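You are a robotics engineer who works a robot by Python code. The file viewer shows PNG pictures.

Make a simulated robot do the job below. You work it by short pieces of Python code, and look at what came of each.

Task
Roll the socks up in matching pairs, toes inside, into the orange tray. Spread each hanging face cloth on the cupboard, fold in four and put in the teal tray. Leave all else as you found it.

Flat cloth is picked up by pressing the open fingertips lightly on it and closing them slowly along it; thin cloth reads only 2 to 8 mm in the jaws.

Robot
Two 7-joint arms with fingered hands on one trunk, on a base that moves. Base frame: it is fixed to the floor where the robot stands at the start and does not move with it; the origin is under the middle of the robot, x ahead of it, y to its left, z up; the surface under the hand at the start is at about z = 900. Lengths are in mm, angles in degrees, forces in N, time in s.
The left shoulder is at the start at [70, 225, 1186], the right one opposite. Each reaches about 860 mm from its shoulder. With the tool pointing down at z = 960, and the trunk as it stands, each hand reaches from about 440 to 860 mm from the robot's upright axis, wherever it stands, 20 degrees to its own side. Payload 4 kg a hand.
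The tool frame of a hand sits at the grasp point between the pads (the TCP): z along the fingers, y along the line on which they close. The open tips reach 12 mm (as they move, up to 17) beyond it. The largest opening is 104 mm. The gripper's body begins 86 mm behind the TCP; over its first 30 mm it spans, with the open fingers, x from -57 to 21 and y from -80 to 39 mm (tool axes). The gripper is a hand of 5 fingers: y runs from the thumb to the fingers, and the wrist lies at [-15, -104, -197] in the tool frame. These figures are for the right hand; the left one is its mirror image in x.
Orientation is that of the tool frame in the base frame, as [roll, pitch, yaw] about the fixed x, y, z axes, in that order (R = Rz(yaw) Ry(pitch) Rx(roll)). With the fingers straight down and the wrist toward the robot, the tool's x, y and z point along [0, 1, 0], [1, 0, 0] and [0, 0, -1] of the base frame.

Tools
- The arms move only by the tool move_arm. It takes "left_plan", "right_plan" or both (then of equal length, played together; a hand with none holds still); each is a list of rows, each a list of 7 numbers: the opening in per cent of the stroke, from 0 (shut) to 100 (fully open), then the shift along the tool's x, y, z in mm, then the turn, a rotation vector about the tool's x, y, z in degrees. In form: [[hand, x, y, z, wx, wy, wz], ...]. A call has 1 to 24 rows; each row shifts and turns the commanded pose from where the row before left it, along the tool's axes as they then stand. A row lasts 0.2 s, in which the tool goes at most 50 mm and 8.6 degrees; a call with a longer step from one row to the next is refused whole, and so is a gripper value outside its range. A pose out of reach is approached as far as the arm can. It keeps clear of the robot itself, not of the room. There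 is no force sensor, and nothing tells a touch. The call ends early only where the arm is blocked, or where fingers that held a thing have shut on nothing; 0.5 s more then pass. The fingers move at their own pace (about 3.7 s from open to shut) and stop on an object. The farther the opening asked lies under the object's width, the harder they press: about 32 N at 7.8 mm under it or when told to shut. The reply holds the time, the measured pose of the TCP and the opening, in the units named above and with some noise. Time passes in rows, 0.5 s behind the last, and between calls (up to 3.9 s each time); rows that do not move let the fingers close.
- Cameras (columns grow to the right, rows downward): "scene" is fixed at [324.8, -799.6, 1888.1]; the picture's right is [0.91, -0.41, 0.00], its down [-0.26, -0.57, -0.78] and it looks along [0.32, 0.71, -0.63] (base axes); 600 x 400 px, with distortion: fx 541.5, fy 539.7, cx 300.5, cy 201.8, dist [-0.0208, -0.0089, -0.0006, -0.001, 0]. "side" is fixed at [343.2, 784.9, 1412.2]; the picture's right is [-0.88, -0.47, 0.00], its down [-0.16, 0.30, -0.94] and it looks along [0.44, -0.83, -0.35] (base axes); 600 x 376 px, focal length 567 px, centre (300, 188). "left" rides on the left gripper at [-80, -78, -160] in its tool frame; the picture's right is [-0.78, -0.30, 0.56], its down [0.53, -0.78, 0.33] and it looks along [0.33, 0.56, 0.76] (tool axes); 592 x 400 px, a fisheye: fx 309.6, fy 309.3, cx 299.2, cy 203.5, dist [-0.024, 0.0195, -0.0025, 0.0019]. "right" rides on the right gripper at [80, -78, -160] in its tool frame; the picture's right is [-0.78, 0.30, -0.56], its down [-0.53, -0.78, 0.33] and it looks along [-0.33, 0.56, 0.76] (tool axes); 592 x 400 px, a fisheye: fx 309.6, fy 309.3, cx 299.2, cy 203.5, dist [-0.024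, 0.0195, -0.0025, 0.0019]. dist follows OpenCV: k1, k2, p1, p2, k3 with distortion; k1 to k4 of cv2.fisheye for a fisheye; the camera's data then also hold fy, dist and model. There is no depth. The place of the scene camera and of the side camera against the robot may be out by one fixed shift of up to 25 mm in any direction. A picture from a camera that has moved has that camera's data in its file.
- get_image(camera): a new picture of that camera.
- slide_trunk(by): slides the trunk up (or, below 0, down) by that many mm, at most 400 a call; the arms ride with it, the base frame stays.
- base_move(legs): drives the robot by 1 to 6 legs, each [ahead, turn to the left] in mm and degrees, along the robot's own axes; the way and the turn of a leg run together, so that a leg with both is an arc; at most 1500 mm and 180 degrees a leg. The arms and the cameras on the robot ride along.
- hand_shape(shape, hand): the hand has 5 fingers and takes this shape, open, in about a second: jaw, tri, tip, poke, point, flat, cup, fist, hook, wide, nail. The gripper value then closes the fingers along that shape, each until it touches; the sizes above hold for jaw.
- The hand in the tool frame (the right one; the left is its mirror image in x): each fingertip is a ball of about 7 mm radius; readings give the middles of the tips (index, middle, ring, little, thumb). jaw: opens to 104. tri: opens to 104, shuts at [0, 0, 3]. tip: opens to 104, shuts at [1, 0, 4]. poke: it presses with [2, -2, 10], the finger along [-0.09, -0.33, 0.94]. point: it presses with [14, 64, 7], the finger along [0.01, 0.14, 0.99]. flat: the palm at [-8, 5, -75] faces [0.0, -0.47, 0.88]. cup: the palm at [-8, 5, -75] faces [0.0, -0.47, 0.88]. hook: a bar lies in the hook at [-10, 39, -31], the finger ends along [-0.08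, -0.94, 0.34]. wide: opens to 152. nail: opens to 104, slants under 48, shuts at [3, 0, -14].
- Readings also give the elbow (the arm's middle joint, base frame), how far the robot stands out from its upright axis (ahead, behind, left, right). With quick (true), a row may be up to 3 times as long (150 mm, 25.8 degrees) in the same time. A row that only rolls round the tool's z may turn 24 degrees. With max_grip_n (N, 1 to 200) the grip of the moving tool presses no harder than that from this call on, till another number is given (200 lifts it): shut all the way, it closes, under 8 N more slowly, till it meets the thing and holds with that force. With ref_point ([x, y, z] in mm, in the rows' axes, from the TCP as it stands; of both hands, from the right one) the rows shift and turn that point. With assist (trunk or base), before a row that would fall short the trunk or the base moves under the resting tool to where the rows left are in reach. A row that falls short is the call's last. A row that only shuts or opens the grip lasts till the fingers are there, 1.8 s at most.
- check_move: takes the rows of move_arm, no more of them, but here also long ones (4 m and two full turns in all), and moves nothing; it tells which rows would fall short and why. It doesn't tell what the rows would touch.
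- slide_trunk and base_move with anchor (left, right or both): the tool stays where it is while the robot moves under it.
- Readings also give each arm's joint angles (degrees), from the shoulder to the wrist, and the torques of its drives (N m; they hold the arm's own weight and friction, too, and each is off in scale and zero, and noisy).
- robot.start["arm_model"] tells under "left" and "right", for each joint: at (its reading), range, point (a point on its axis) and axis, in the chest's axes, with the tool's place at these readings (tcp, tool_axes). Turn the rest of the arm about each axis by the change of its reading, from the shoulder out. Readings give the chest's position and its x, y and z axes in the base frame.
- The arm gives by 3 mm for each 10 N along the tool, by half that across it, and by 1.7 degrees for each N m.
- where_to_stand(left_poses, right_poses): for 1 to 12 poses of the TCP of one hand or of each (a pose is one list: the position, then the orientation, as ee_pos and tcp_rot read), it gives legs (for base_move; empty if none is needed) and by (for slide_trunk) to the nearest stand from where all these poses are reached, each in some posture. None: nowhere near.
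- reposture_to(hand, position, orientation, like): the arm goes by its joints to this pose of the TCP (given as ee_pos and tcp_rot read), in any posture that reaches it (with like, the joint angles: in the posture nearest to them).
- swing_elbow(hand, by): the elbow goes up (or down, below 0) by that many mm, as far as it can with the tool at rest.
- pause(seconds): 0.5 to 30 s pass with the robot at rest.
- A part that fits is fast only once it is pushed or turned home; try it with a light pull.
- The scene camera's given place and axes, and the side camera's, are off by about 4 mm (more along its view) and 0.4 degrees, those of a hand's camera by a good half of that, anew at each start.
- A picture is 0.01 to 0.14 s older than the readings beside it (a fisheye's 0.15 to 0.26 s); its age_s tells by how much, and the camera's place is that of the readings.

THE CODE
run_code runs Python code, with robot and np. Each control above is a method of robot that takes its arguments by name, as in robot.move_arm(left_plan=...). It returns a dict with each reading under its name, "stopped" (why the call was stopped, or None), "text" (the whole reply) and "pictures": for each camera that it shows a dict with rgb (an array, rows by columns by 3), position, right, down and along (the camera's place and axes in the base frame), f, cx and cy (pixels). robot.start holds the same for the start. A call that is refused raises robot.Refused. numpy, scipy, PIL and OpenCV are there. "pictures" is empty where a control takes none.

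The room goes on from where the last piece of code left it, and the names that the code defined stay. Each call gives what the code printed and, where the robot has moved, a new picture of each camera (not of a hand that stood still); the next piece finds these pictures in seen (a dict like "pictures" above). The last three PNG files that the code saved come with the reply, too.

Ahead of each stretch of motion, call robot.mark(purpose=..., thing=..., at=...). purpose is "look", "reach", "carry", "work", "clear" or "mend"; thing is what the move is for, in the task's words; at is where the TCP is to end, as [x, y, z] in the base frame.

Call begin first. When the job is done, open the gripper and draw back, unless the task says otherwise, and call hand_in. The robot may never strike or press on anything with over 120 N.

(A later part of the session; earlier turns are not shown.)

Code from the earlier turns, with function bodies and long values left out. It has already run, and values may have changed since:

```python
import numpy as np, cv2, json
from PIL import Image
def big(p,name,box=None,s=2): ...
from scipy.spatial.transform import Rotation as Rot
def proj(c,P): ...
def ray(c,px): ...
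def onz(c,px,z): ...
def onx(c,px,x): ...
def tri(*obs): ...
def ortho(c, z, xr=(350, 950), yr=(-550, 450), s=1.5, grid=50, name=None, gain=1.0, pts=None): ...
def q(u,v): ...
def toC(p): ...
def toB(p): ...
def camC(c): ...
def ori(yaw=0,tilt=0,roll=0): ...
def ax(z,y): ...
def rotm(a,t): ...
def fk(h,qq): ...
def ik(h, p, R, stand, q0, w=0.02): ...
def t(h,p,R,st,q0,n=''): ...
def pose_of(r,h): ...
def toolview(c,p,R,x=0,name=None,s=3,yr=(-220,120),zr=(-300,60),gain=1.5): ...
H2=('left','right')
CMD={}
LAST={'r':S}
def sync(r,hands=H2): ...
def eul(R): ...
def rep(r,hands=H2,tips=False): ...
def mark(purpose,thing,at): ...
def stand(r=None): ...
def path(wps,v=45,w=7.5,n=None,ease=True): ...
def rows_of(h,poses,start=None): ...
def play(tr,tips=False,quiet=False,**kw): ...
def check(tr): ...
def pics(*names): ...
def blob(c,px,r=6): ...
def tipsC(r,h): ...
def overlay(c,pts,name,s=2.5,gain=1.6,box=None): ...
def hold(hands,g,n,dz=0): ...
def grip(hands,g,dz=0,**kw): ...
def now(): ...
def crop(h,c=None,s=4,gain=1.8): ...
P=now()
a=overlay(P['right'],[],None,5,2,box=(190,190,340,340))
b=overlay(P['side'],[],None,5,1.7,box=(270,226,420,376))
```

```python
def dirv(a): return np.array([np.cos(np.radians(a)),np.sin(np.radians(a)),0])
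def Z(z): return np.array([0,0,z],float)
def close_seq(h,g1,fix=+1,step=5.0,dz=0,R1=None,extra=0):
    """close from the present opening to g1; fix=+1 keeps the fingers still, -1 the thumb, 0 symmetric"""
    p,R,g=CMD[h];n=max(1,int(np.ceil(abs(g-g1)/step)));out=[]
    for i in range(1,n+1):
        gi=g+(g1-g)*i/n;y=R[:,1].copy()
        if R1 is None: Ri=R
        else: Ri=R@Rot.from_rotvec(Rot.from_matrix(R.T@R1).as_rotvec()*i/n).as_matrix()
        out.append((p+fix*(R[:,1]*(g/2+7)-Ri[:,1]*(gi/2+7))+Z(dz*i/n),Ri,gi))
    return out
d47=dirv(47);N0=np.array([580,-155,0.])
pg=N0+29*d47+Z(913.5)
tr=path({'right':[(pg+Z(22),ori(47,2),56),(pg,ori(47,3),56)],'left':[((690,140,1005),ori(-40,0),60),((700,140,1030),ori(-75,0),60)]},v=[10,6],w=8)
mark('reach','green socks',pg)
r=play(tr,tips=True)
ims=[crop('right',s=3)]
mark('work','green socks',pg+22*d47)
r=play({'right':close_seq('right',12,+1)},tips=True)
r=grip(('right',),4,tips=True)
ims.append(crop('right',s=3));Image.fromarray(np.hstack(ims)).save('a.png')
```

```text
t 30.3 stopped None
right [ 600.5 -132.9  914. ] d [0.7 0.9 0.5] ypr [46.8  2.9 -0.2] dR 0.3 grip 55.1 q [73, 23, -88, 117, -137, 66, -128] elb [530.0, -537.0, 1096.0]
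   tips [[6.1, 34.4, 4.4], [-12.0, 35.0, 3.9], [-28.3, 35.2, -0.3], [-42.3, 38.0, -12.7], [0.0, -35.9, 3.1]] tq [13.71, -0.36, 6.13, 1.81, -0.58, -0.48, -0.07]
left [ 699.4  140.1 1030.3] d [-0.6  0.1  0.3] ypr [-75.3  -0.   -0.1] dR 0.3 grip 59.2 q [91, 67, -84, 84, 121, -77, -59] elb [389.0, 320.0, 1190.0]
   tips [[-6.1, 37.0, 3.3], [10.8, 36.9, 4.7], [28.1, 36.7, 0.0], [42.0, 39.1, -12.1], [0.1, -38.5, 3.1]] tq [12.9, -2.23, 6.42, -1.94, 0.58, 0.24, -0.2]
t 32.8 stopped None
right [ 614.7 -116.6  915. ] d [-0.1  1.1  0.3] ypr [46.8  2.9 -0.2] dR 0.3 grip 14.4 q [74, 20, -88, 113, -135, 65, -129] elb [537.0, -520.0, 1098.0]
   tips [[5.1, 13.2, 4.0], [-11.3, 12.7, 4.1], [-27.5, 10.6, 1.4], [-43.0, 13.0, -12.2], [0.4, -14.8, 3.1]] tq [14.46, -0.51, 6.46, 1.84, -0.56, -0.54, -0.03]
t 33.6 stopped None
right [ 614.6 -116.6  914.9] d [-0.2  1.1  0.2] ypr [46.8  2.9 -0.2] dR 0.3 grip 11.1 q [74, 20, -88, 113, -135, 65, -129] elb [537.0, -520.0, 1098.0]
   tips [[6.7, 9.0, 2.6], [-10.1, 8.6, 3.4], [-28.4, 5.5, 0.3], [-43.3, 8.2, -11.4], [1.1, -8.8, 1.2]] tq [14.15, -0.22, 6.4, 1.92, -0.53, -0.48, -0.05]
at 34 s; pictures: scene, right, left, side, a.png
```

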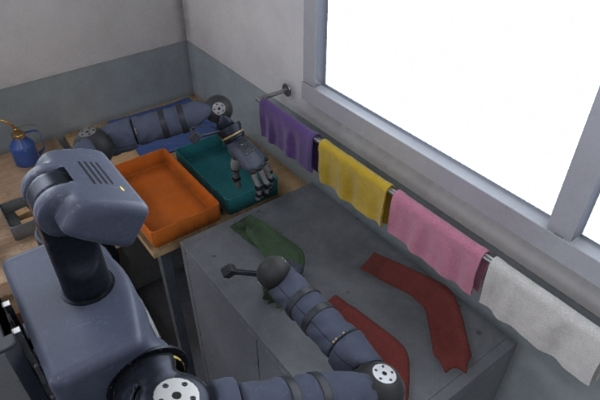

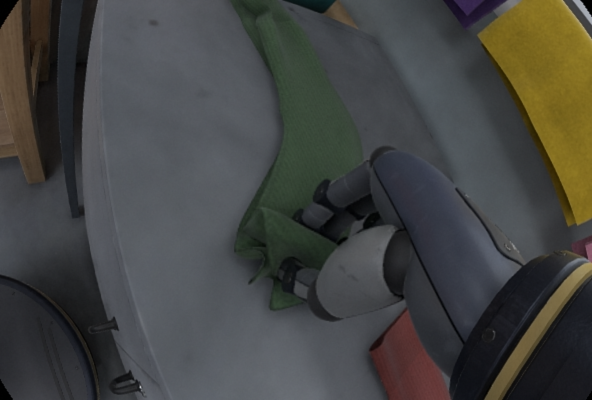

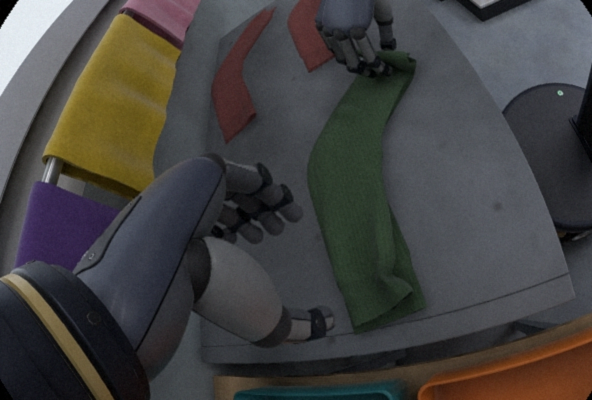

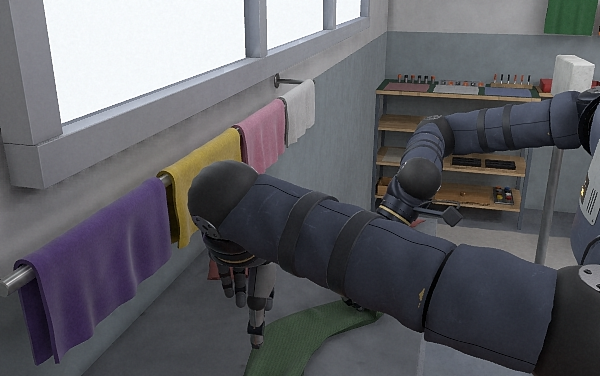

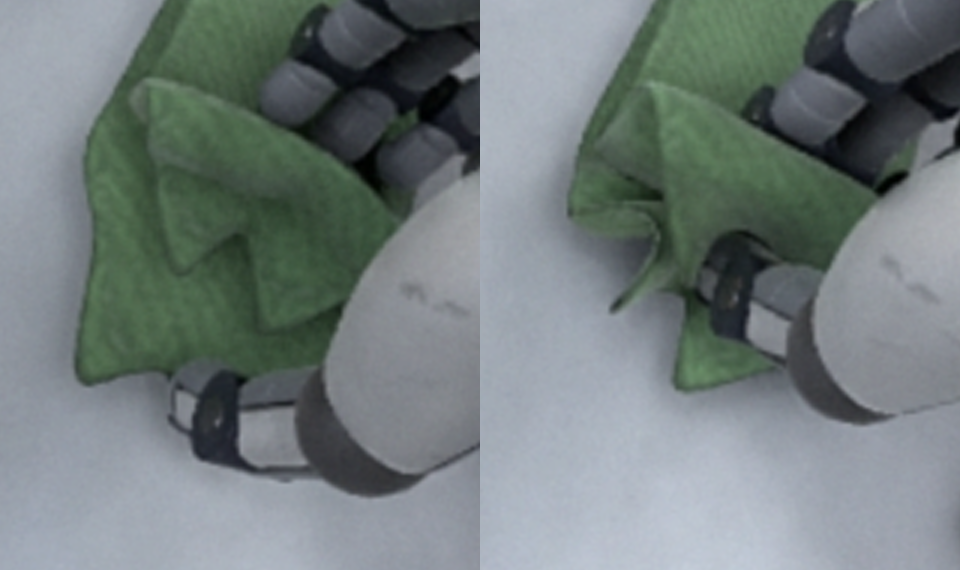

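```python
p0=CMD['right'][0].copy();p0[2]=0
tr=path({'right':[(p0+4*d47+Z(932),ori(47,-10),4),(p0+25*d47+Z(945),ori(47,-28),4)]},v=12,w=6)
mark('work','green socks',p0+50*d47+Z(928))
r=play(tr,tips=True)
P=now();P['left']=pics('left')[0]
a=overlay(P['right'],[],None,4,2,box=(190,170,370,370));b=overlay(P['left'],[],None,5,2,box=(300,0,460,160))
Image.fromarray(np.hstack([b,a])).save('a.png')
```

```text
t 35.6 stopped None
right [632.  -98.9 945. ] d [ 0.1  0.6 -0. ] ypr [ 46.8 -27.9   0. ] dR 0.2 grip 9.2 q [84, 0, -86, 80, -101, 85, -148] elb [562.0, -409.0, 1154.0]
   tips [[6.7, 9.0, 2.6], [-11.2, 7.4, 3.4], [-27.9, 5.6, 0.3], [-42.1, 7.0, -12.1], [0.0, -7.5, 1.2]] tq [17.02, 0.19, 6.56, 1.23, -0.23, -0.34, -0.01]
at 36 s; pictures: scene, right, side, a.png
```

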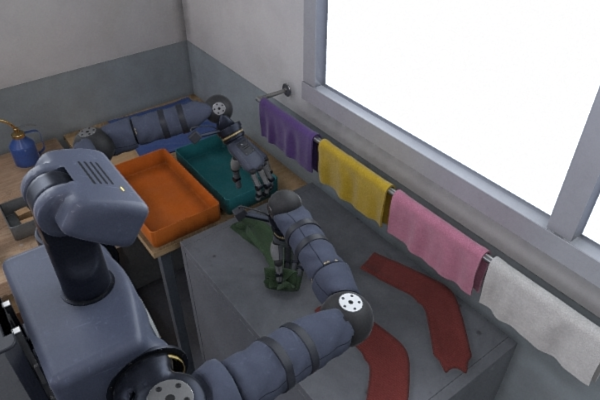

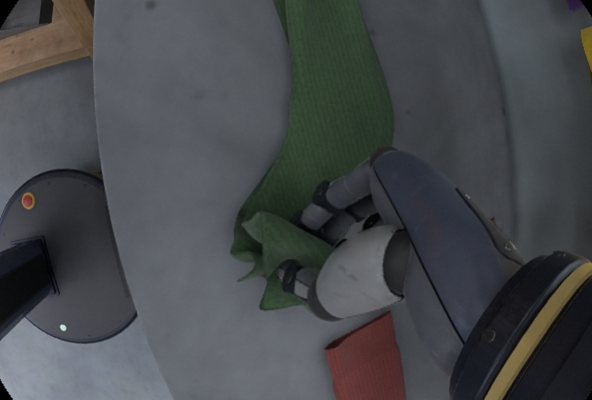

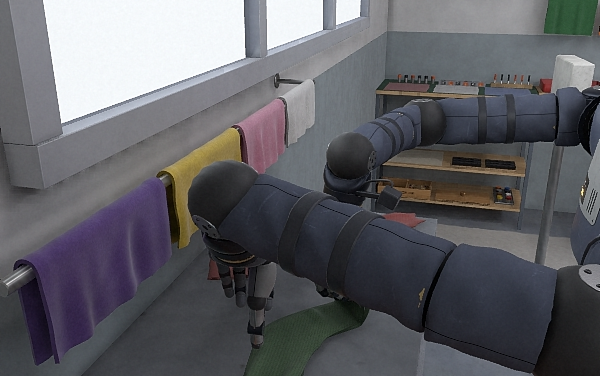

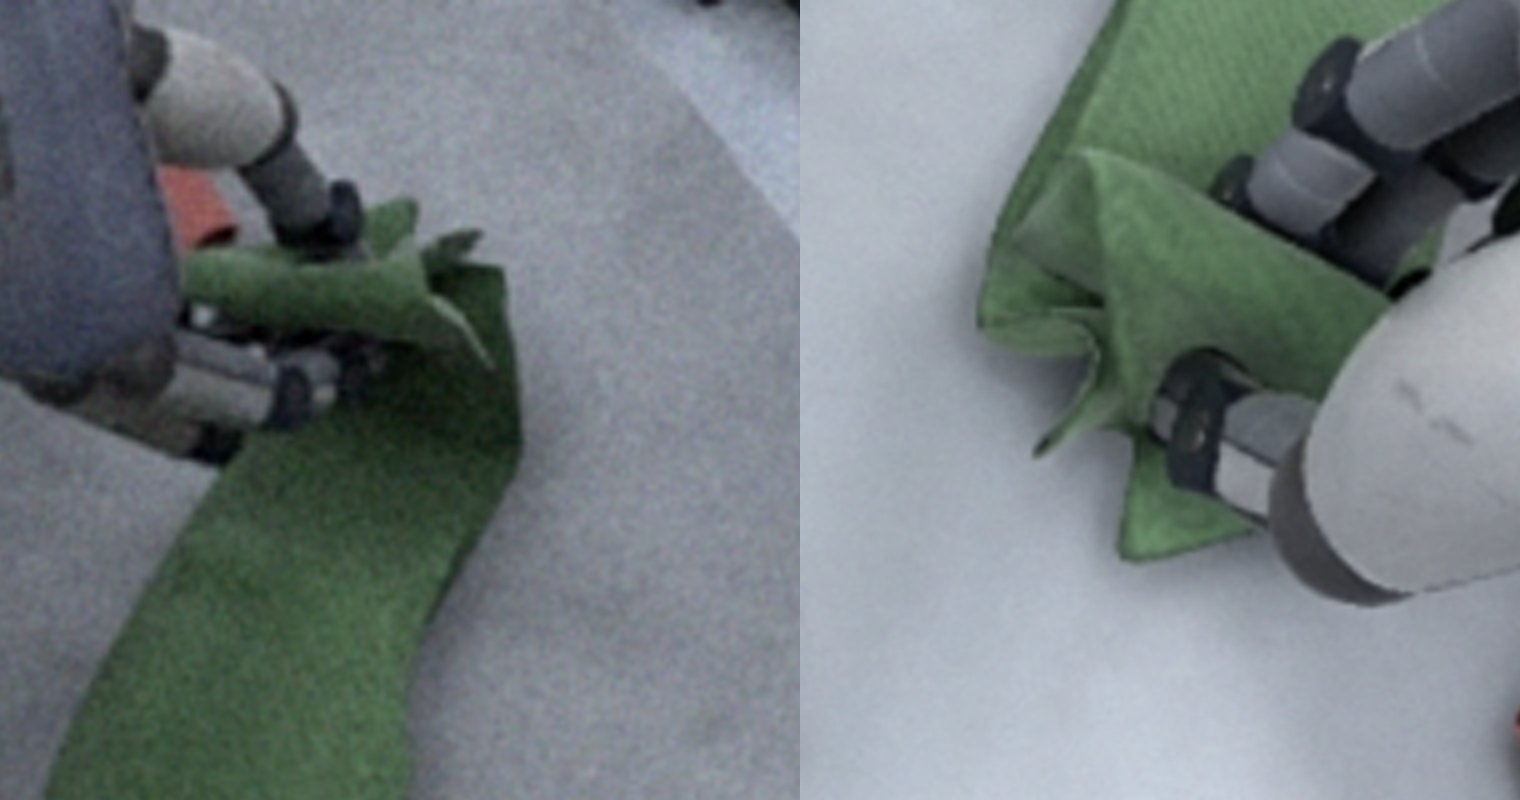

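```python
tr=path({'right':[(p0+45*d47+Z(938),ori(47,-38),4),(p0+56*d47+Z(927),ori(47,-44),4)]},v=12,w=6)
check(tr)
r=play(tr,tips=True)
def two(name='a.png',lb=(300,0,460,160),rb=(190,170,370,370),ls=5,rs=4):
    L,Rr=pics('left','right')
    a=overlay(Rr,[],None,rs,2,box=rb);b=overlay(L,[],None,ls,2,box=lb);h=min(len(a),len(b))
    Image.fromarray(np.hstack([b[:h],a[:h]])).save(name);return L,Rr
two('a.png')
mark('clear','green socks',p0+90*d47+Z(965))
r=play({'right':close_seq('right',26,+1,step=6)},quiet=True)
p1=CMD['right'][0]
r=play(path({'right':[(p1+25*d47+Z(1),ori(47,-44),26),(p1+45*d47+Z(10),ori(47,-38),30),(p1+40*d47+Z(45),ori(47,-20),50)]},v=14,w=6))
two('b.png');
```

```text
5 rows: every row is in reach
right fingertips at the last pose, as now bent (base frame): [[651.0, 68.0, 919.0], [666.0, 59.0, 919.0], [680.0, 49.0, 923.0], [698.0, 51.0, 931.0], [651.0, 56.0, 932.0]]
t 37.4 stopped None
right [652.8 -76.4 927.1] d [-0.2  0.4  0.1] ypr [ 46.9 -43.9  -0. ] dR 0.1 grip 9.2 q [84, -18, -88, 44, -95, 95, -165] elb [539.0, -305.0, 1154.0]
   tips [[5.7, 7.7, 2.6], [-11.2, 7.4, 3.4], [-27.9, 5.6, 0.3], [-42.1, 7.0, -12.1], [0.0, -7.5, 1.2]] tq [17.04, -0.78, 4.09, 0.42, 0.05, 0.08, -0.02]
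t 39.7 stopped None
right [659.7 -68.5 935.7] d [-15.2 -15.2 -43.9] ypr [ 47.  -44.    0.1] dR 24.0 grip 29.2 q [85, -21, -88, 38, -94, 95, -168] elb [533.0, -287.0, 1160.0]
at 40 s; pictures: scene, right, side, a.png, b.png
```

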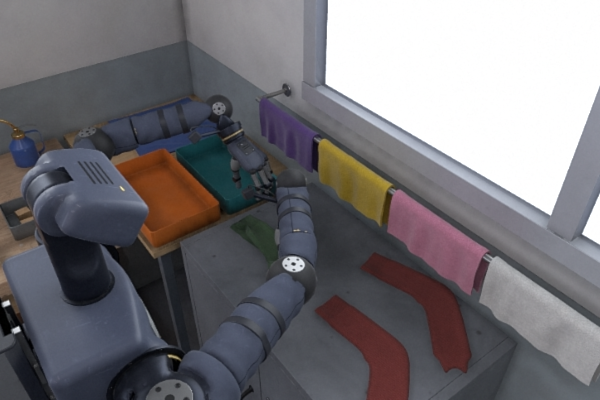

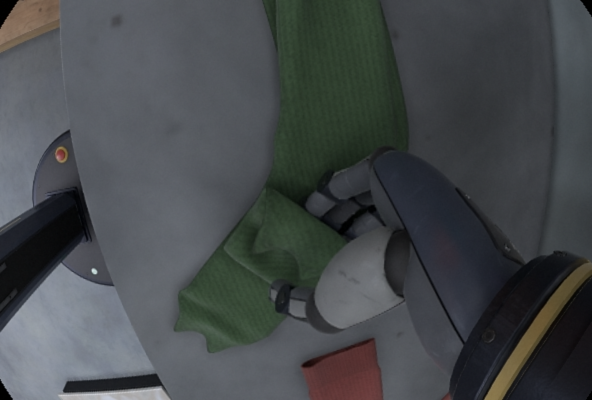

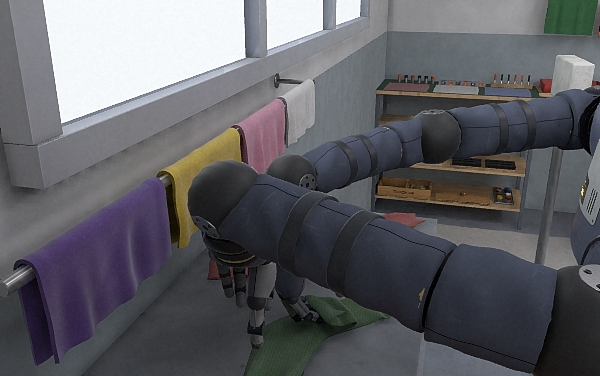

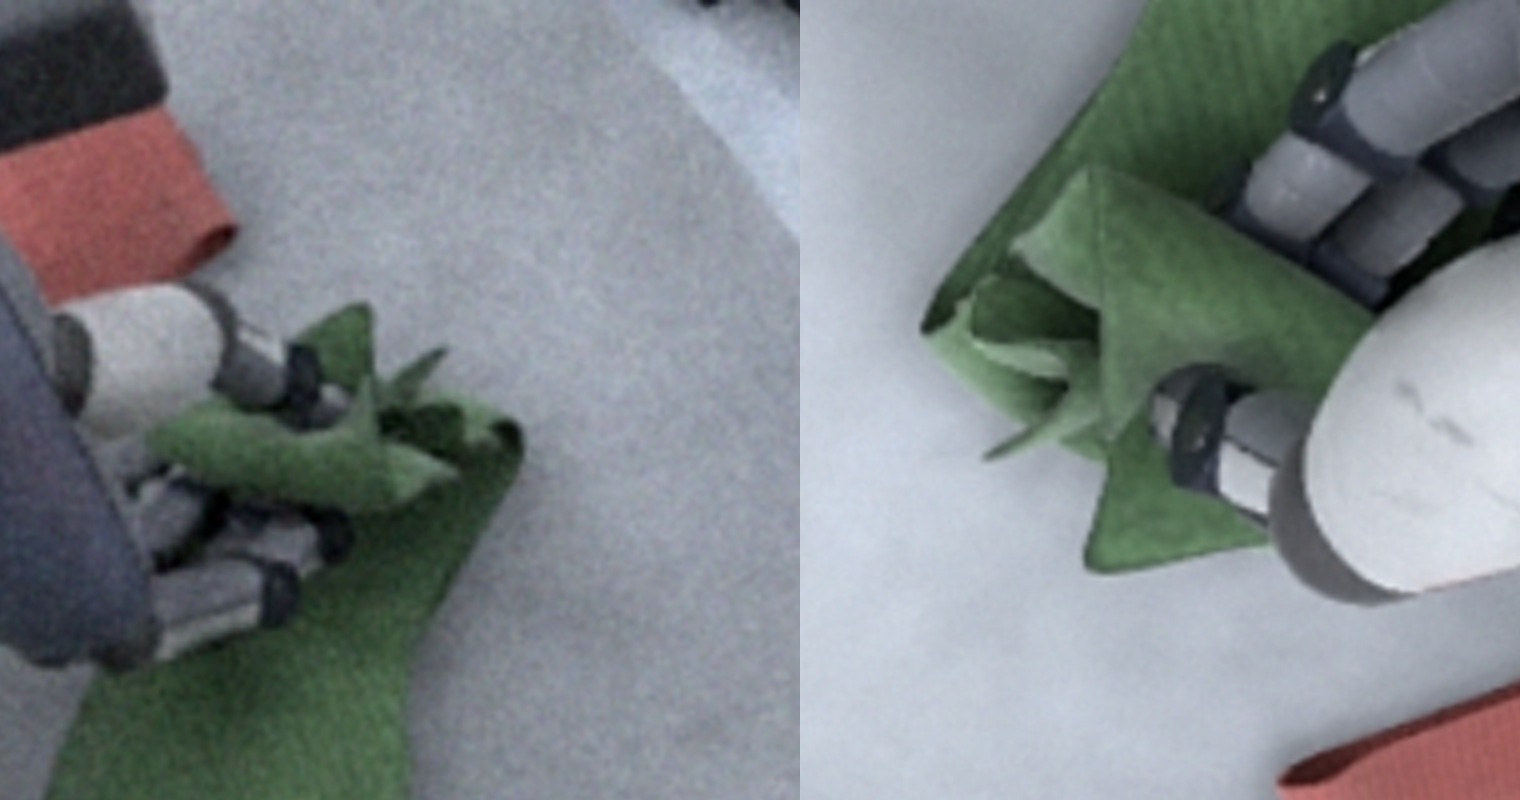

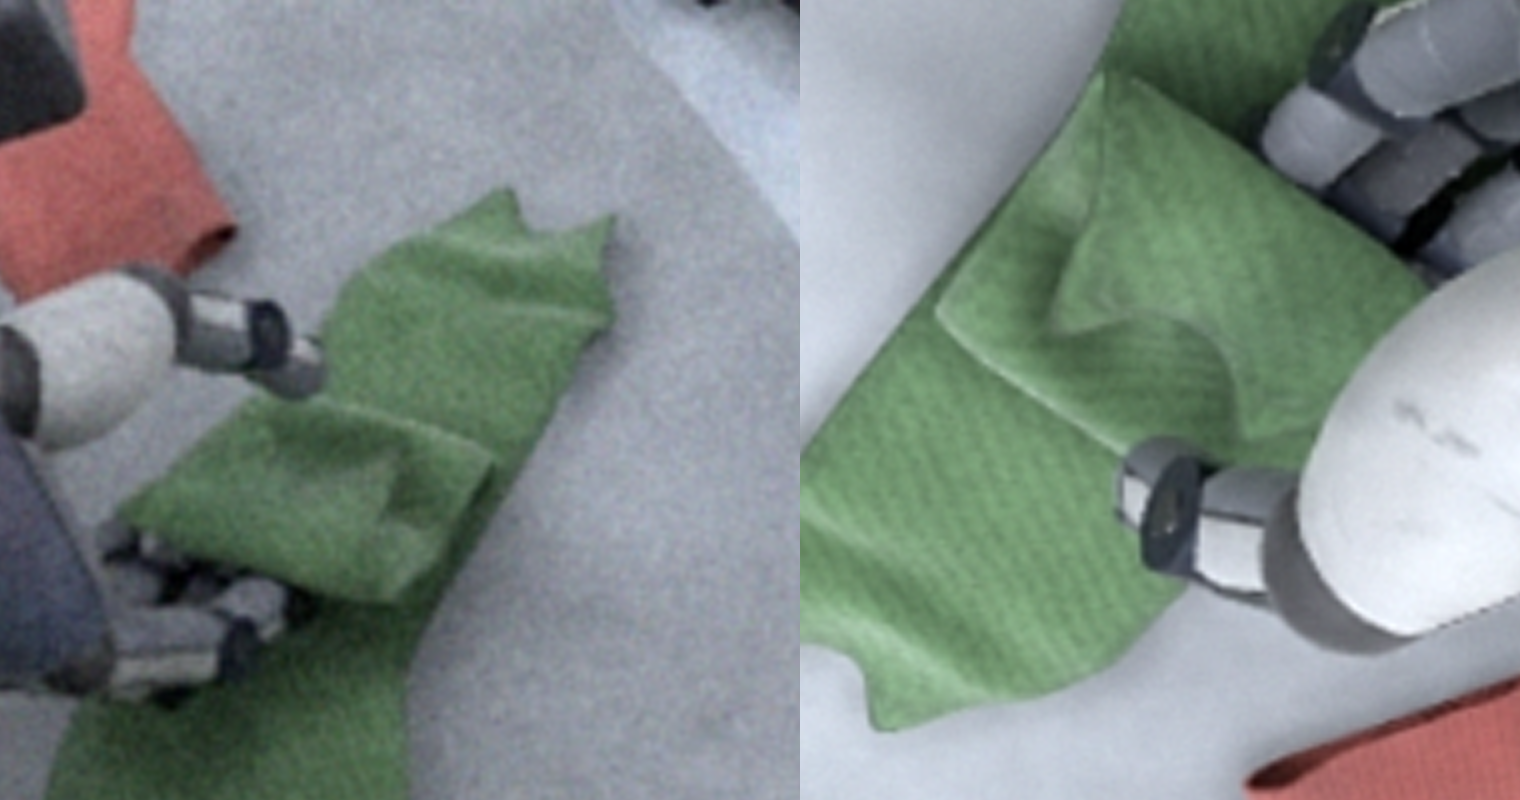

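```python
print(r['text'][:200]);print(r['text'][-900:])
L,Rr=pics('left','right')
a=ortho(L,905,xr=(530,790),yr=(-200,60),s=2.7,grid=20,gain=1.9);b=ortho(Rr,905,xr=(530,790),yr=(-200,60),s=2.7,grid=20,gain=1.8)
Image.fromarray(np.hstack([a,b])).save('a.png')
```

```text
clock: 39.7
left_ee_pos: [655.7, 282.5, 1030.2]
left_tcp_rot: [-180.0, 0.1, 26.8]
left_grip_width: 59.2
left_shape: jaw
left_fingertips: [[-6.1, 37.0, 3.3], [10.8, 36.9, 4.7], [28.1, 36.7, 0.0], [42.0
eft_elbow: [314.0, 394.0, 1190.0]
right_ee_pos: [659.5, 70.2, 935.7]
right_tcp_rot: [-136.0, -0.1, 148.9]
right_grip_width: 29.2
right_shape: jaw
right_fingertips: [[6.0, 22.2, 4.5], [-11.2, 22.2, 4.1], [-28.3, 23.5, 1.0], [-43.2, 24.1, -11.8], [0.3, -22.4, 2.7]]
right_joint angles: [85.0, -21.3, -88.2, 37.5, -94.3, 95.3, -168.5]
right_joint torques: [17.08, -0.25, 3.72, 0.91, -0.04, -0.08, 0.0]
right_elbow: [581.0, -170.0, 1160.0]
right hand out of reach, approached as far as the arm can: row 3 (row 3: the arm would meet the robot's body; short by 14.0 mm and 1.0 degrees)
right joints allow a turn about the tool's z of: [0.0, 0.0]
trunk travel left (down, up): [-681.0, 259.0]
robot x, y, heading: [200.8, -161.1, 11.7]
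stands out: [600.0, 270.0, 580.0, 310.0]
chest position: [202.7, -159.0, 1185.9]
chest axes: [[0.9799, 0.1996, -0.0002], [-0.1996, 0.9799, 0.0001], [0.0002, -0.0001, 1.0]]
at 40 s; pictures: a.png
```

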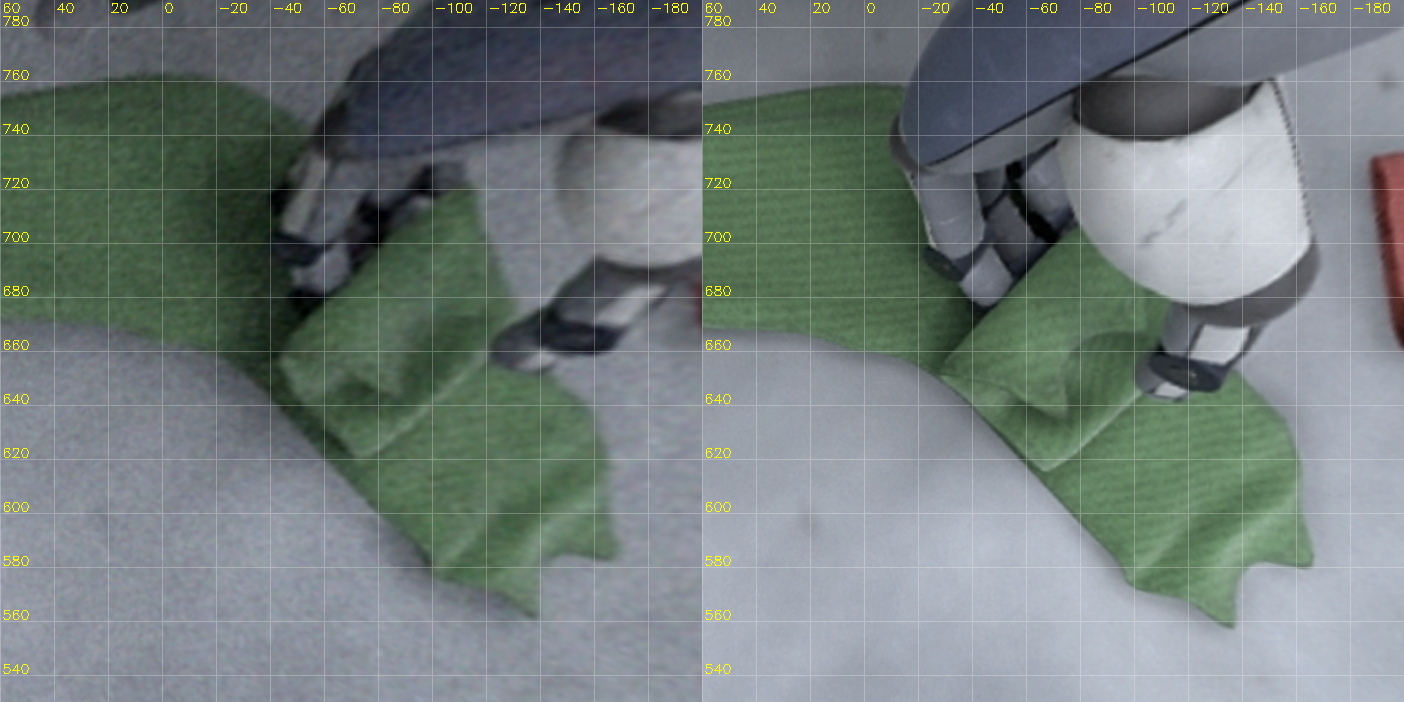

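```python
def play(tr,tips=False,quiet=False,**kw):
    N=len(next(iter(tr.values())));nb=int(np.ceil(N/24));cuts=np.linspace(0,N,nb+1).round().astype(int)
    for a,b in zip(cuts[:-1],cuts[1:]):
        r=robot.move_arm(**{h+'_plan':rows_of(h,tr[h][a:b]) for h in tr},**kw)
        for h in tr: CMD[h]=tr[h][b-1]
        LAST['r']=r
        msg=[l for l in r['text'].split('\n') if 'out of reach' in l or 'short' in l]
        if r['stopped'] or msg:
            rep(r,tuple(tr),True);print(msg);sync(r,tuple(tr))
            for h in tr: CMD[h]=(CMD[h][0],CMD[h][1],r[h+'_grip_width'])
            raise RuntimeError('stopped: %s %s'%(r['stopped'],msg))
    if not quiet: rep(r,tuple(tr),tips)
    return r
def check(tr,say=True):
    N=len(next(iter(tr.values())));idx=np.unique(np.linspace(0,N-1,min(N,24)).round().astype(int))
    r=robot.check_move(**{h+'_plan':rows_of(h,[tr[h][i] for i in idx]) for h in tr})
    t=' | '.join(l for l in r['text'].split('\n') if 'fingertips' not in l);ok='every row is in reach' in t
    if say or not ok: print(N,'rows:',t[:600])
    return ok
def go(tr,**kw):
    assert check(tr,False),'not in reach'
    return play(tr,**kw)
sync(r,('right',));CMD['right']=(CMD['right'][0],CMD['right'][1],30.)
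p1=CMD['right'][0]
mark('clear','green socks',(735,-345,1030))
tr=path({'right':[(p1+8*d47+Z(2),ori(47,-36),30),(p1+16*d47+Z(14),ori(47,-24),34),(p1+14*d47+Z(50),ori(47,-8),44),((705,-200,1020),ori(45,0),44),((735,-345,1030),ori(43,0),44)]},v=[10,10,20,40,45],w=7)
r=go(tr)
```

```text
t 43.0 stopped None
right [ 735.  -345.5 1029.4] d [ 0.  -0.5 -0.6] ypr [43.3  0.  -0. ] dR 0.3 grip 42.9 q [84, 48, -75, 101, -98, 64, -170] elb [467.0, -656.0, 1168.0]
at 43 s; pictures: scene, right, side
```

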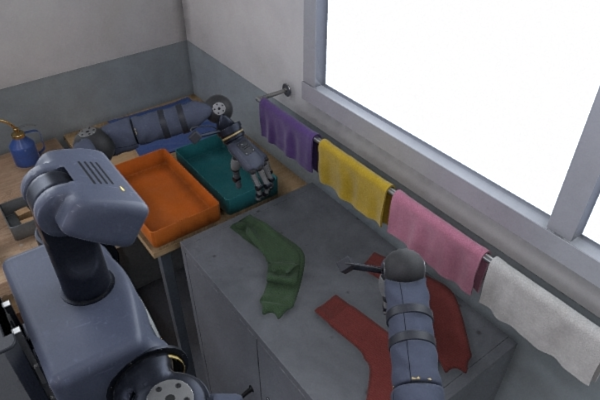

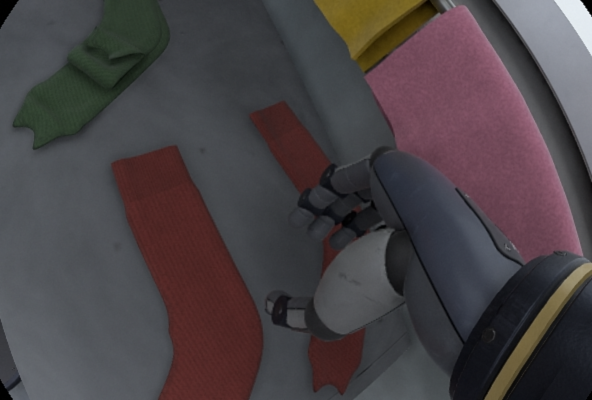

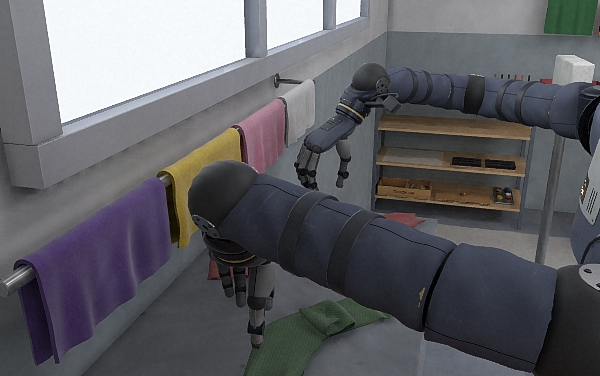

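```python
def view(c,at,size=200,n=500,gain=None,pts=None):
    at=np.array(at,float);f=at-c['position'];D=np.linalg.norm(f);f/=D
    rr=np.cross(f,[0,0,1.]);rr/=np.linalg.norm(rr);dn=np.cross(f,rr)
    a,b=np.meshgrid((np.arange(n)+.5)/n-.5,(np.arange(n)+.5)/n-.5)
    uv=proj(c,at+size*(a.ravel()[:,None]*rr+b.ravel()[:,None]*dn)).astype(np.float32)
    im=cv2.remap(c['rgb'],uv[:,0].reshape(n,n),uv[:,1].reshape(n,n),cv2.INTER_CUBIC).astype(float)
    g=gain or min(2.6,215/max(1,np.percentile(im[im.sum(2)>0],97))) if (im.sum(2)>0).any() else 1
    im=np.clip(im*g,0,255).astype(np.uint8)
    if pts is not None:
        for p in pts:
            e=np.array(p,float)-c['position'];e=e*D/(e@f)
            cv2.circle(im,(int((e@rr/size+.5)*n),int((e@dn/size+.5)*n)),3,(255,255,0),1)
    return im
def avg(name,k=3):
    cs=[pics(name)[0] for _ in range(k)];c=dict(cs[-1]);c['rgb']=np.mean([x['rgb'] for x in cs],0).astype(np.uint8);return c
def look(at,names=('left','right','side','scene'),size=180,n=380,name='a.png',pts=None,k=2):
    cs={m:avg(m,k) for m in names};row=np.hstack([view(cs[m],at,size,n,pts=pts) for m in names])
    if name: Image.fromarray(row).save(name)
    return cs,row
O=np.array([588.5,-148.3,0]);e47=dirv(-43)
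def sp(s,z,l=0): return O+s*d47+l*e47+Z(z)
tr=path({'left':[((640,-40,1000),ori(-112,0),42),(sp(8,940,-3),ori(-133,-2),42),(sp(8,913,-3),ori(-133,-2),42)]},v=[40,35,10],w=7.5)
mark('mend','green socks',sp(8,913,-3))
r=go(tr,tips=True,max_grip_n=6)
_,a=look(sp(30,905),name=None)
r=play({'left':close_seq('left',10,-1)},tips=True)
r=grip(('left',),3,tips=True)
_,b=look(sp(30,905),name=None);Image.fromarray(np.vstack([a,b])).save('a.png')
```

```text
t 45.8 stopped None
left [ 591.9 -140.5  913.6] d [ 0.2 -0.1  0.6] ypr [-133.1   -2.1    0. ] dR 0.1 grip 42.9 q [81, 34, -91, 98, 116, -74, -74] elb [520.0, 191.0, 1143.0]
   tips [[-5.1, 28.2, 4.5], [10.4, 27.2, 4.5], [27.6, 29.0, 0.0], [41.7, 31.1, -11.6], [0.0, -29.1, 3.1]] tq [14.34, -0.58, 6.29, -0.55, 0.57, 0.07, -0.2]
t 47.7 stopped None
left [ 603.1 -128.3  914.2] d [0.4 0.4 0.6] ypr [-133.1   -2.1    0. ] dR 0.1 grip 23.3 q [81, 35, -90, 96, 116, -76, -77] elb [518.0, 196.0, 1142.0]
   tips [[-5.8, 16.2, 3.1], [11.5, 18.7, 3.7], [28.2, 15.3, 0.2], [43.5, 16.7, -12.1], [-1.3, -11.9, 0.5]] tq [15.09, -0.67, 6.38, -0.64, 0.54, 0.16, -0.32]
t 48.5 stopped None
left [ 602.9 -128.7  913.5] d [ 0.3  0.  -0.1] ypr [-133.1   -2.1    0. ] dR 0.1 grip 15.2 q [81, 35, -90, 96, 116, -76, -77] elb [518.0, 196.0, 1142.0]
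   tips [[-5.9, 12.0, 2.6], [10.9, 14.0, 3.2], [27.7, 11.0, -0.1], [43.0, 13.2, -11.8], [-1.3, -8.1, 1.3]] tq [15.26, -1.01, 6.82, -0.61, 0.58, 0.01, -0.24]
at 48 s; pictures: scene, left, side, a.png
```

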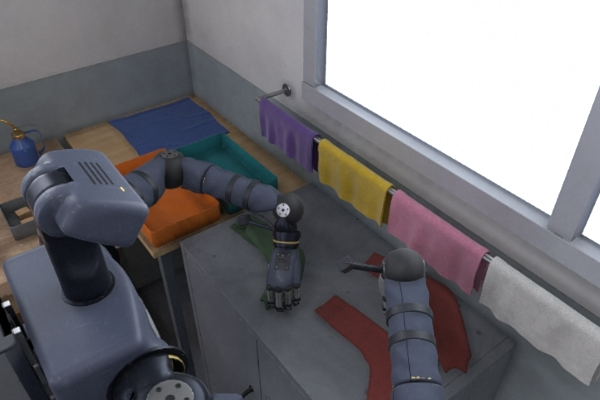

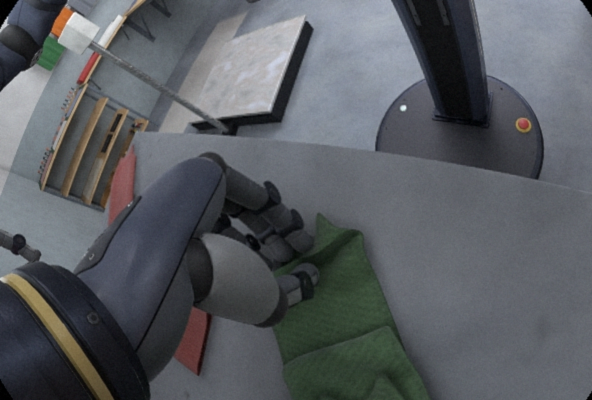

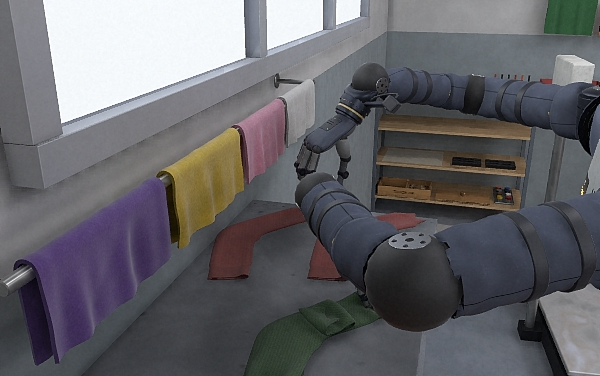

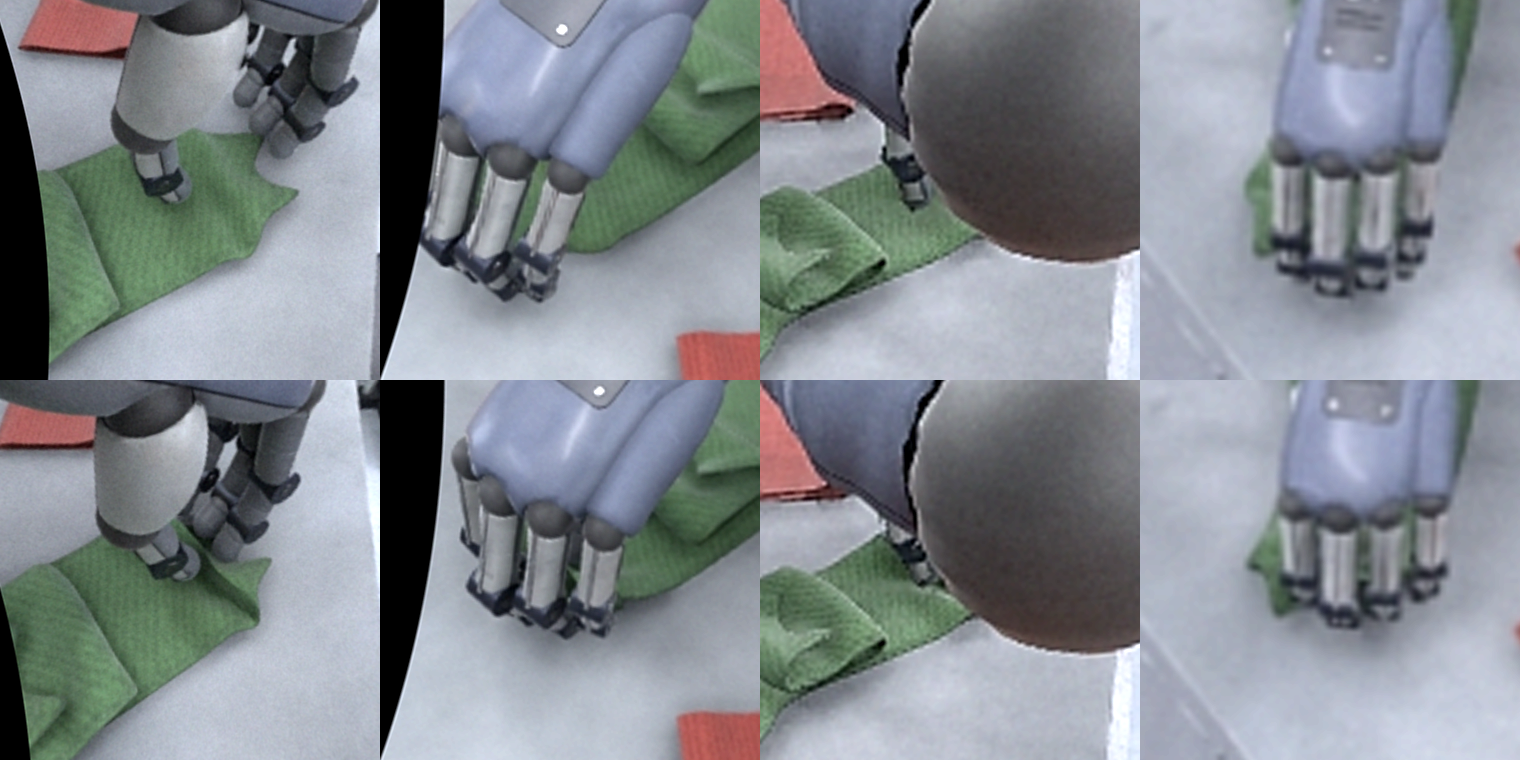

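```python
def waitgrip(h,g,n=4,dz=0,**kw):
    p,R,_=CMD[h];return play({h:[(p+Z(dz*(i+1)/n),R,g) for i in range(n)]},**kw)
r=waitgrip('left',2,3,dz=0.8,tips=True)
mark('work','green socks',sp(103,932))
r=go(path({'left':[(sp(30,925,-2),ori(-133,2),2),(sp(48,944,0),ori(-133,12),2)]},v=10,w=6),tips=True)
look(sp(50,920));
```

```text
t 49.4 stopped None
left [ 603.1 -128.7  914.5] d [0.5 0.  0.1] ypr [-133.1   -2.1    0. ] dR 0.1 grip 8.5 q [81, 35, -90, 96, 116, -76, -77] elb [518.0, 196.0, 1142.0]
   tips [[-5.3, 8.5, 3.4], [11.4, 10.8, 3.0], [27.7, 6.6, -0.2], [43.2, 7.5, -11.3], [-1.1, -6.8, 0.9]] tq [14.84, -1.07, 6.67, -0.43, 0.62, 0.07, -0.22]
t 51.1 stopped None
left [ 621.5 -113.4  944.2] d [ 0.3 -0.2  0.2] ypr [-133.1   12.1   -0.2] dR 0.2 grip 8.1 q [78, 36, -84, 84, 129, -84, -88] elb [512.0, 201.0, 1129.0]
   tips [[-5.3, 8.5, 3.4], [11.7, 9.1, 2.6], [27.7, 6.6, -0.2], [43.2, 7.5, -11.3], [-1.1, -6.8, 0.9]] tq [16.05, -1.11, 6.02, 0.29, 0.74, -0.06, -0.08]
at 51 s; pictures: scene, left, side, a.png
```

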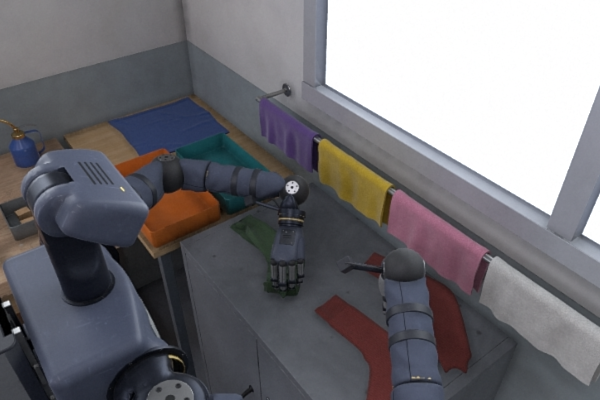

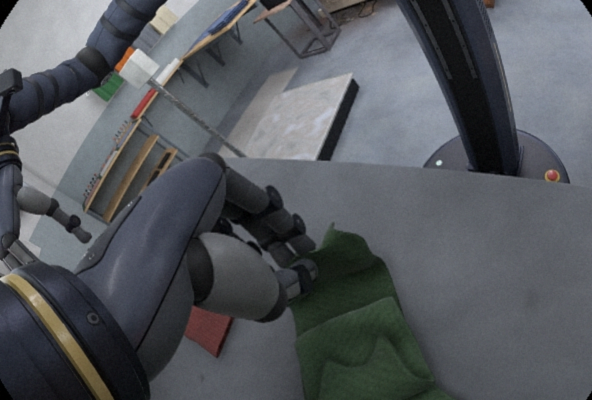

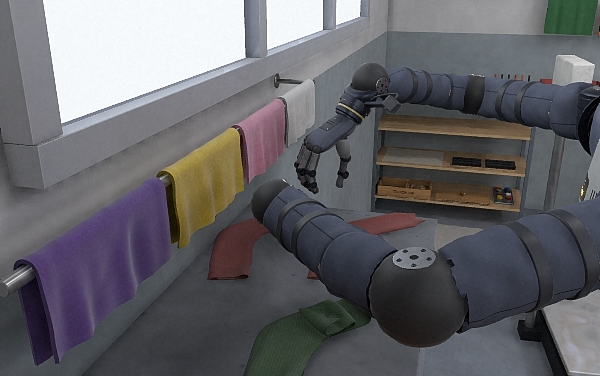

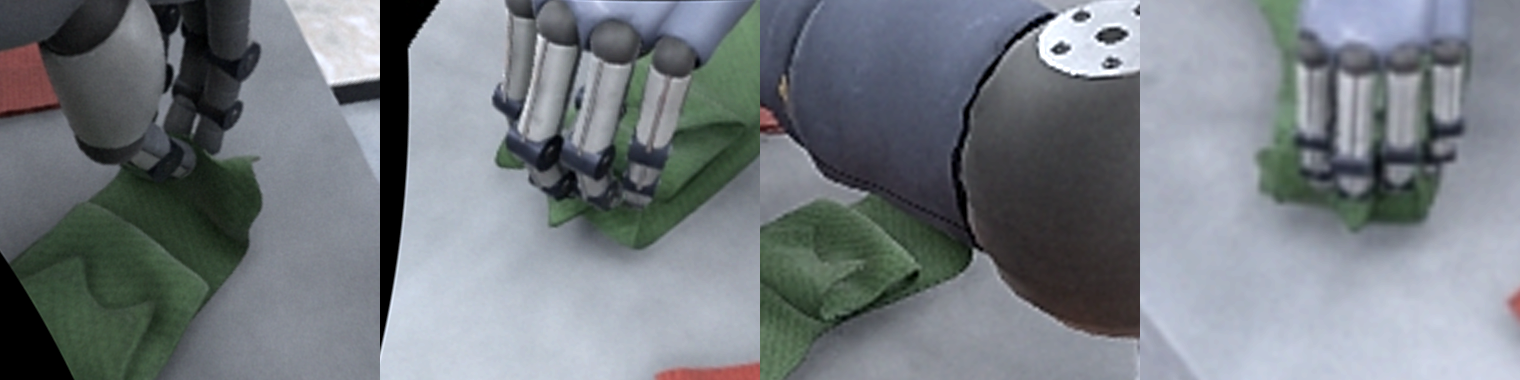

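```python
r=go(path({'left':[(sp(76,948,1),ori(-133,24),2),(sp(102,934,2),ori(-133,34),2)]},v=12,w=6),tips=True)
look(sp(95,920),size=150);
```

```text
t 52.7 stopped None
left [659.7 -75.2 934. ] d [ 0.2 -0.1 -0. ] ypr [-132.9   34.     0.2] dR 0.3 grip 7.8 q [71, 30, -80, 55, 144, -104, -105] elb [519.0, 171.0, 1092.0]
   tips [[-5.3, 8.5, 3.4], [11.7, 9.1, 2.6], [27.7, 6.6, -0.2], [43.2, 7.5, -11.3], [-1.1, -6.8, 0.9]] tq [17.7, 0.47, 5.29, 0.45, 0.93, -0.35, -0.25]
at 53 s; pictures: scene, left, side, a.png
```

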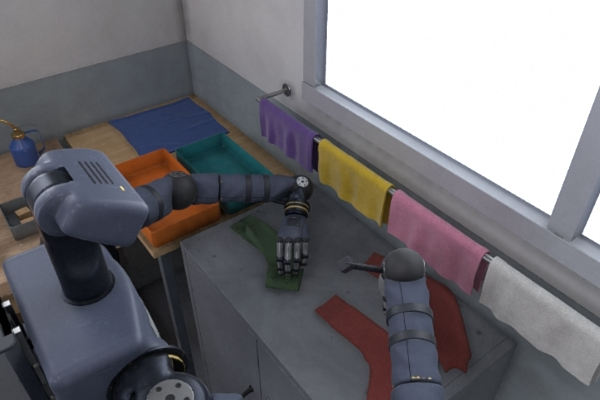

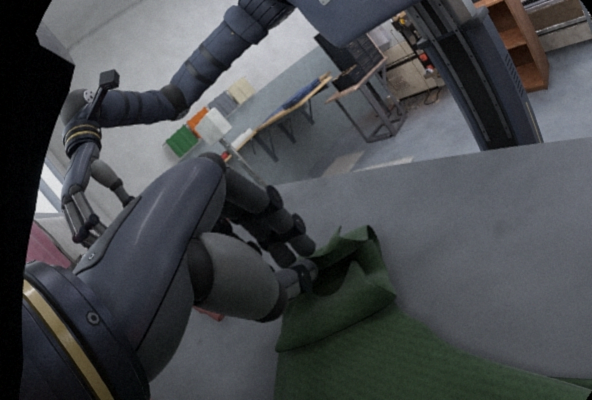

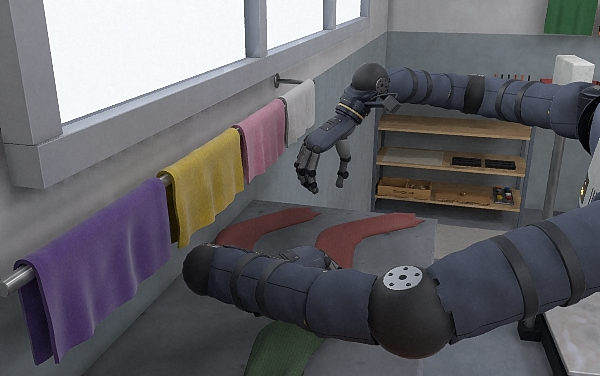

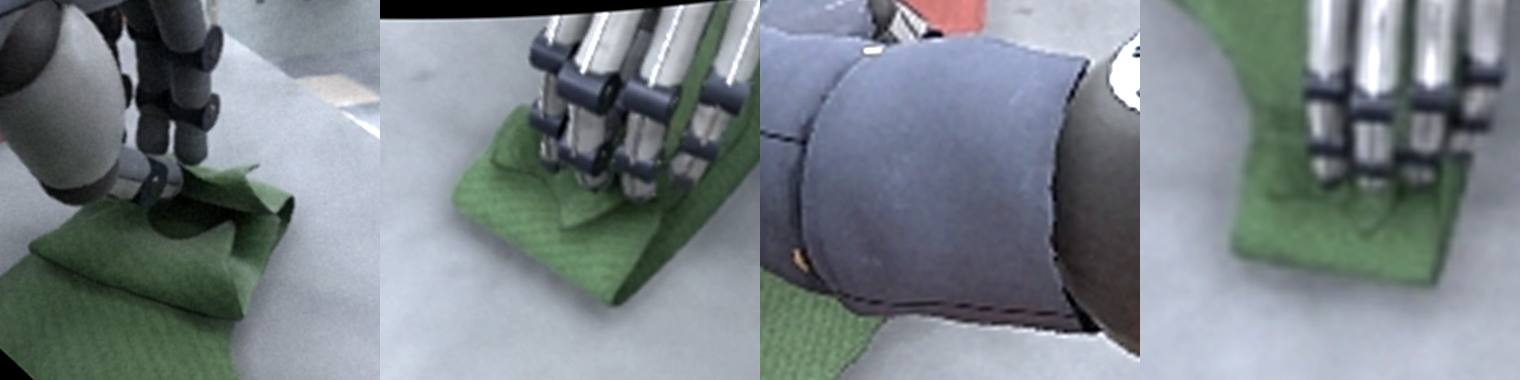

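```python
def hp(h,sf,zf,tilt,g,l=0,anchor='f',O_=None,a=47,roll=0):
    """pose of the hand (fingers behind, thumb ahead for left) from the place of finger tips 'f', thumb tip 't' or TCP 'c' in the roll's plane"""
    O_=O if O_ is None else O_
    R=ori(a-180,tilt,roll);P=O_+sf*dirv(a)+l*dirv(a-90)+Z(zf)
    off={'f':np.array([0,g/2+7,3.5]),'t':np.array([0,-g/2-7.5,3.]),'c':np.zeros(3)}[anchor]
    return (P-R@off,R,g)
def lin(h,keys,ns,**kw):
    """keys: list of (s,z,tilt,g,l) for one anchor, linearly sampled with ns rows per leg"""
    out=[]
    for k0,k1,n in zip(keys[:-1],keys[1:],ns):
        for i in range(1,n+1):
            k=np.array(k0,float)+(np.array(k1,float)-np.array(k0,float))*i/n
            out.append(hp(h,*k,**kw))
    return out
r=go(path({'left':[(sp(120,936,2),ori(-133,24),2),(sp(131,926,2),ori(-133,8),2)]},v=10,w=7),tips=True)
_,a=look(sp(105,915),size=150,name=None)
mark('clear','green socks',sp(140,935))
r=go({'left':lin('left',[(122.5,923.5,8,2,2),(122,921,0,22,2),(122,922,-8,36,2)],[4,3])},tips=True)
r=waitgrip('left',36,1,quiet=True)
_,b=look(sp(105,915),size=150,name=None);Image.fromarray(np.vstack([a,b])).save('a.png')
```

```text
t 54.2 stopped None
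left [679.3 -53.2 926.3] d [-0.   0.7  0.3] ypr [-132.9    8.2   -0. ] dR 0.2 grip 7.8 q [79, 35, -85, 70, 127, -92, -99] elb [517.0, 195.0, 1134.0]
   tips [[-5.3, 8.5, 3.4], [11.7, 9.1, 2.6], [27.7, 5.4, 0.1], [43.2, 7.5, -11.3], [-1.1, -6.8, 0.9]] tq [17.2, 0.26, 5.65, -0.16, 0.59, -0.2, -0.23]
t 56.4 stopped None
left [689.7 -42.6 929.6] d [-0.   0.1  0.7] ypr [-132.9   -7.7    0.2] dR 0.4 grip 35.1 q [84, 36, -89, 79, 115, -86, -91] elb [516.0, 203.0, 1161.0]
   tips [[-6.3, 24.0, 3.7], [11.1, 25.6, 4.1], [28.0, 26.0, 0.2], [42.5, 28.1, -12.0], [1.5, -25.9, 3.1]] tq [16.18, -0.26, 6.31, -1.36, 0.57, -0.21, -0.19]
at 57 s; pictures: scene, left, side, a.png
```

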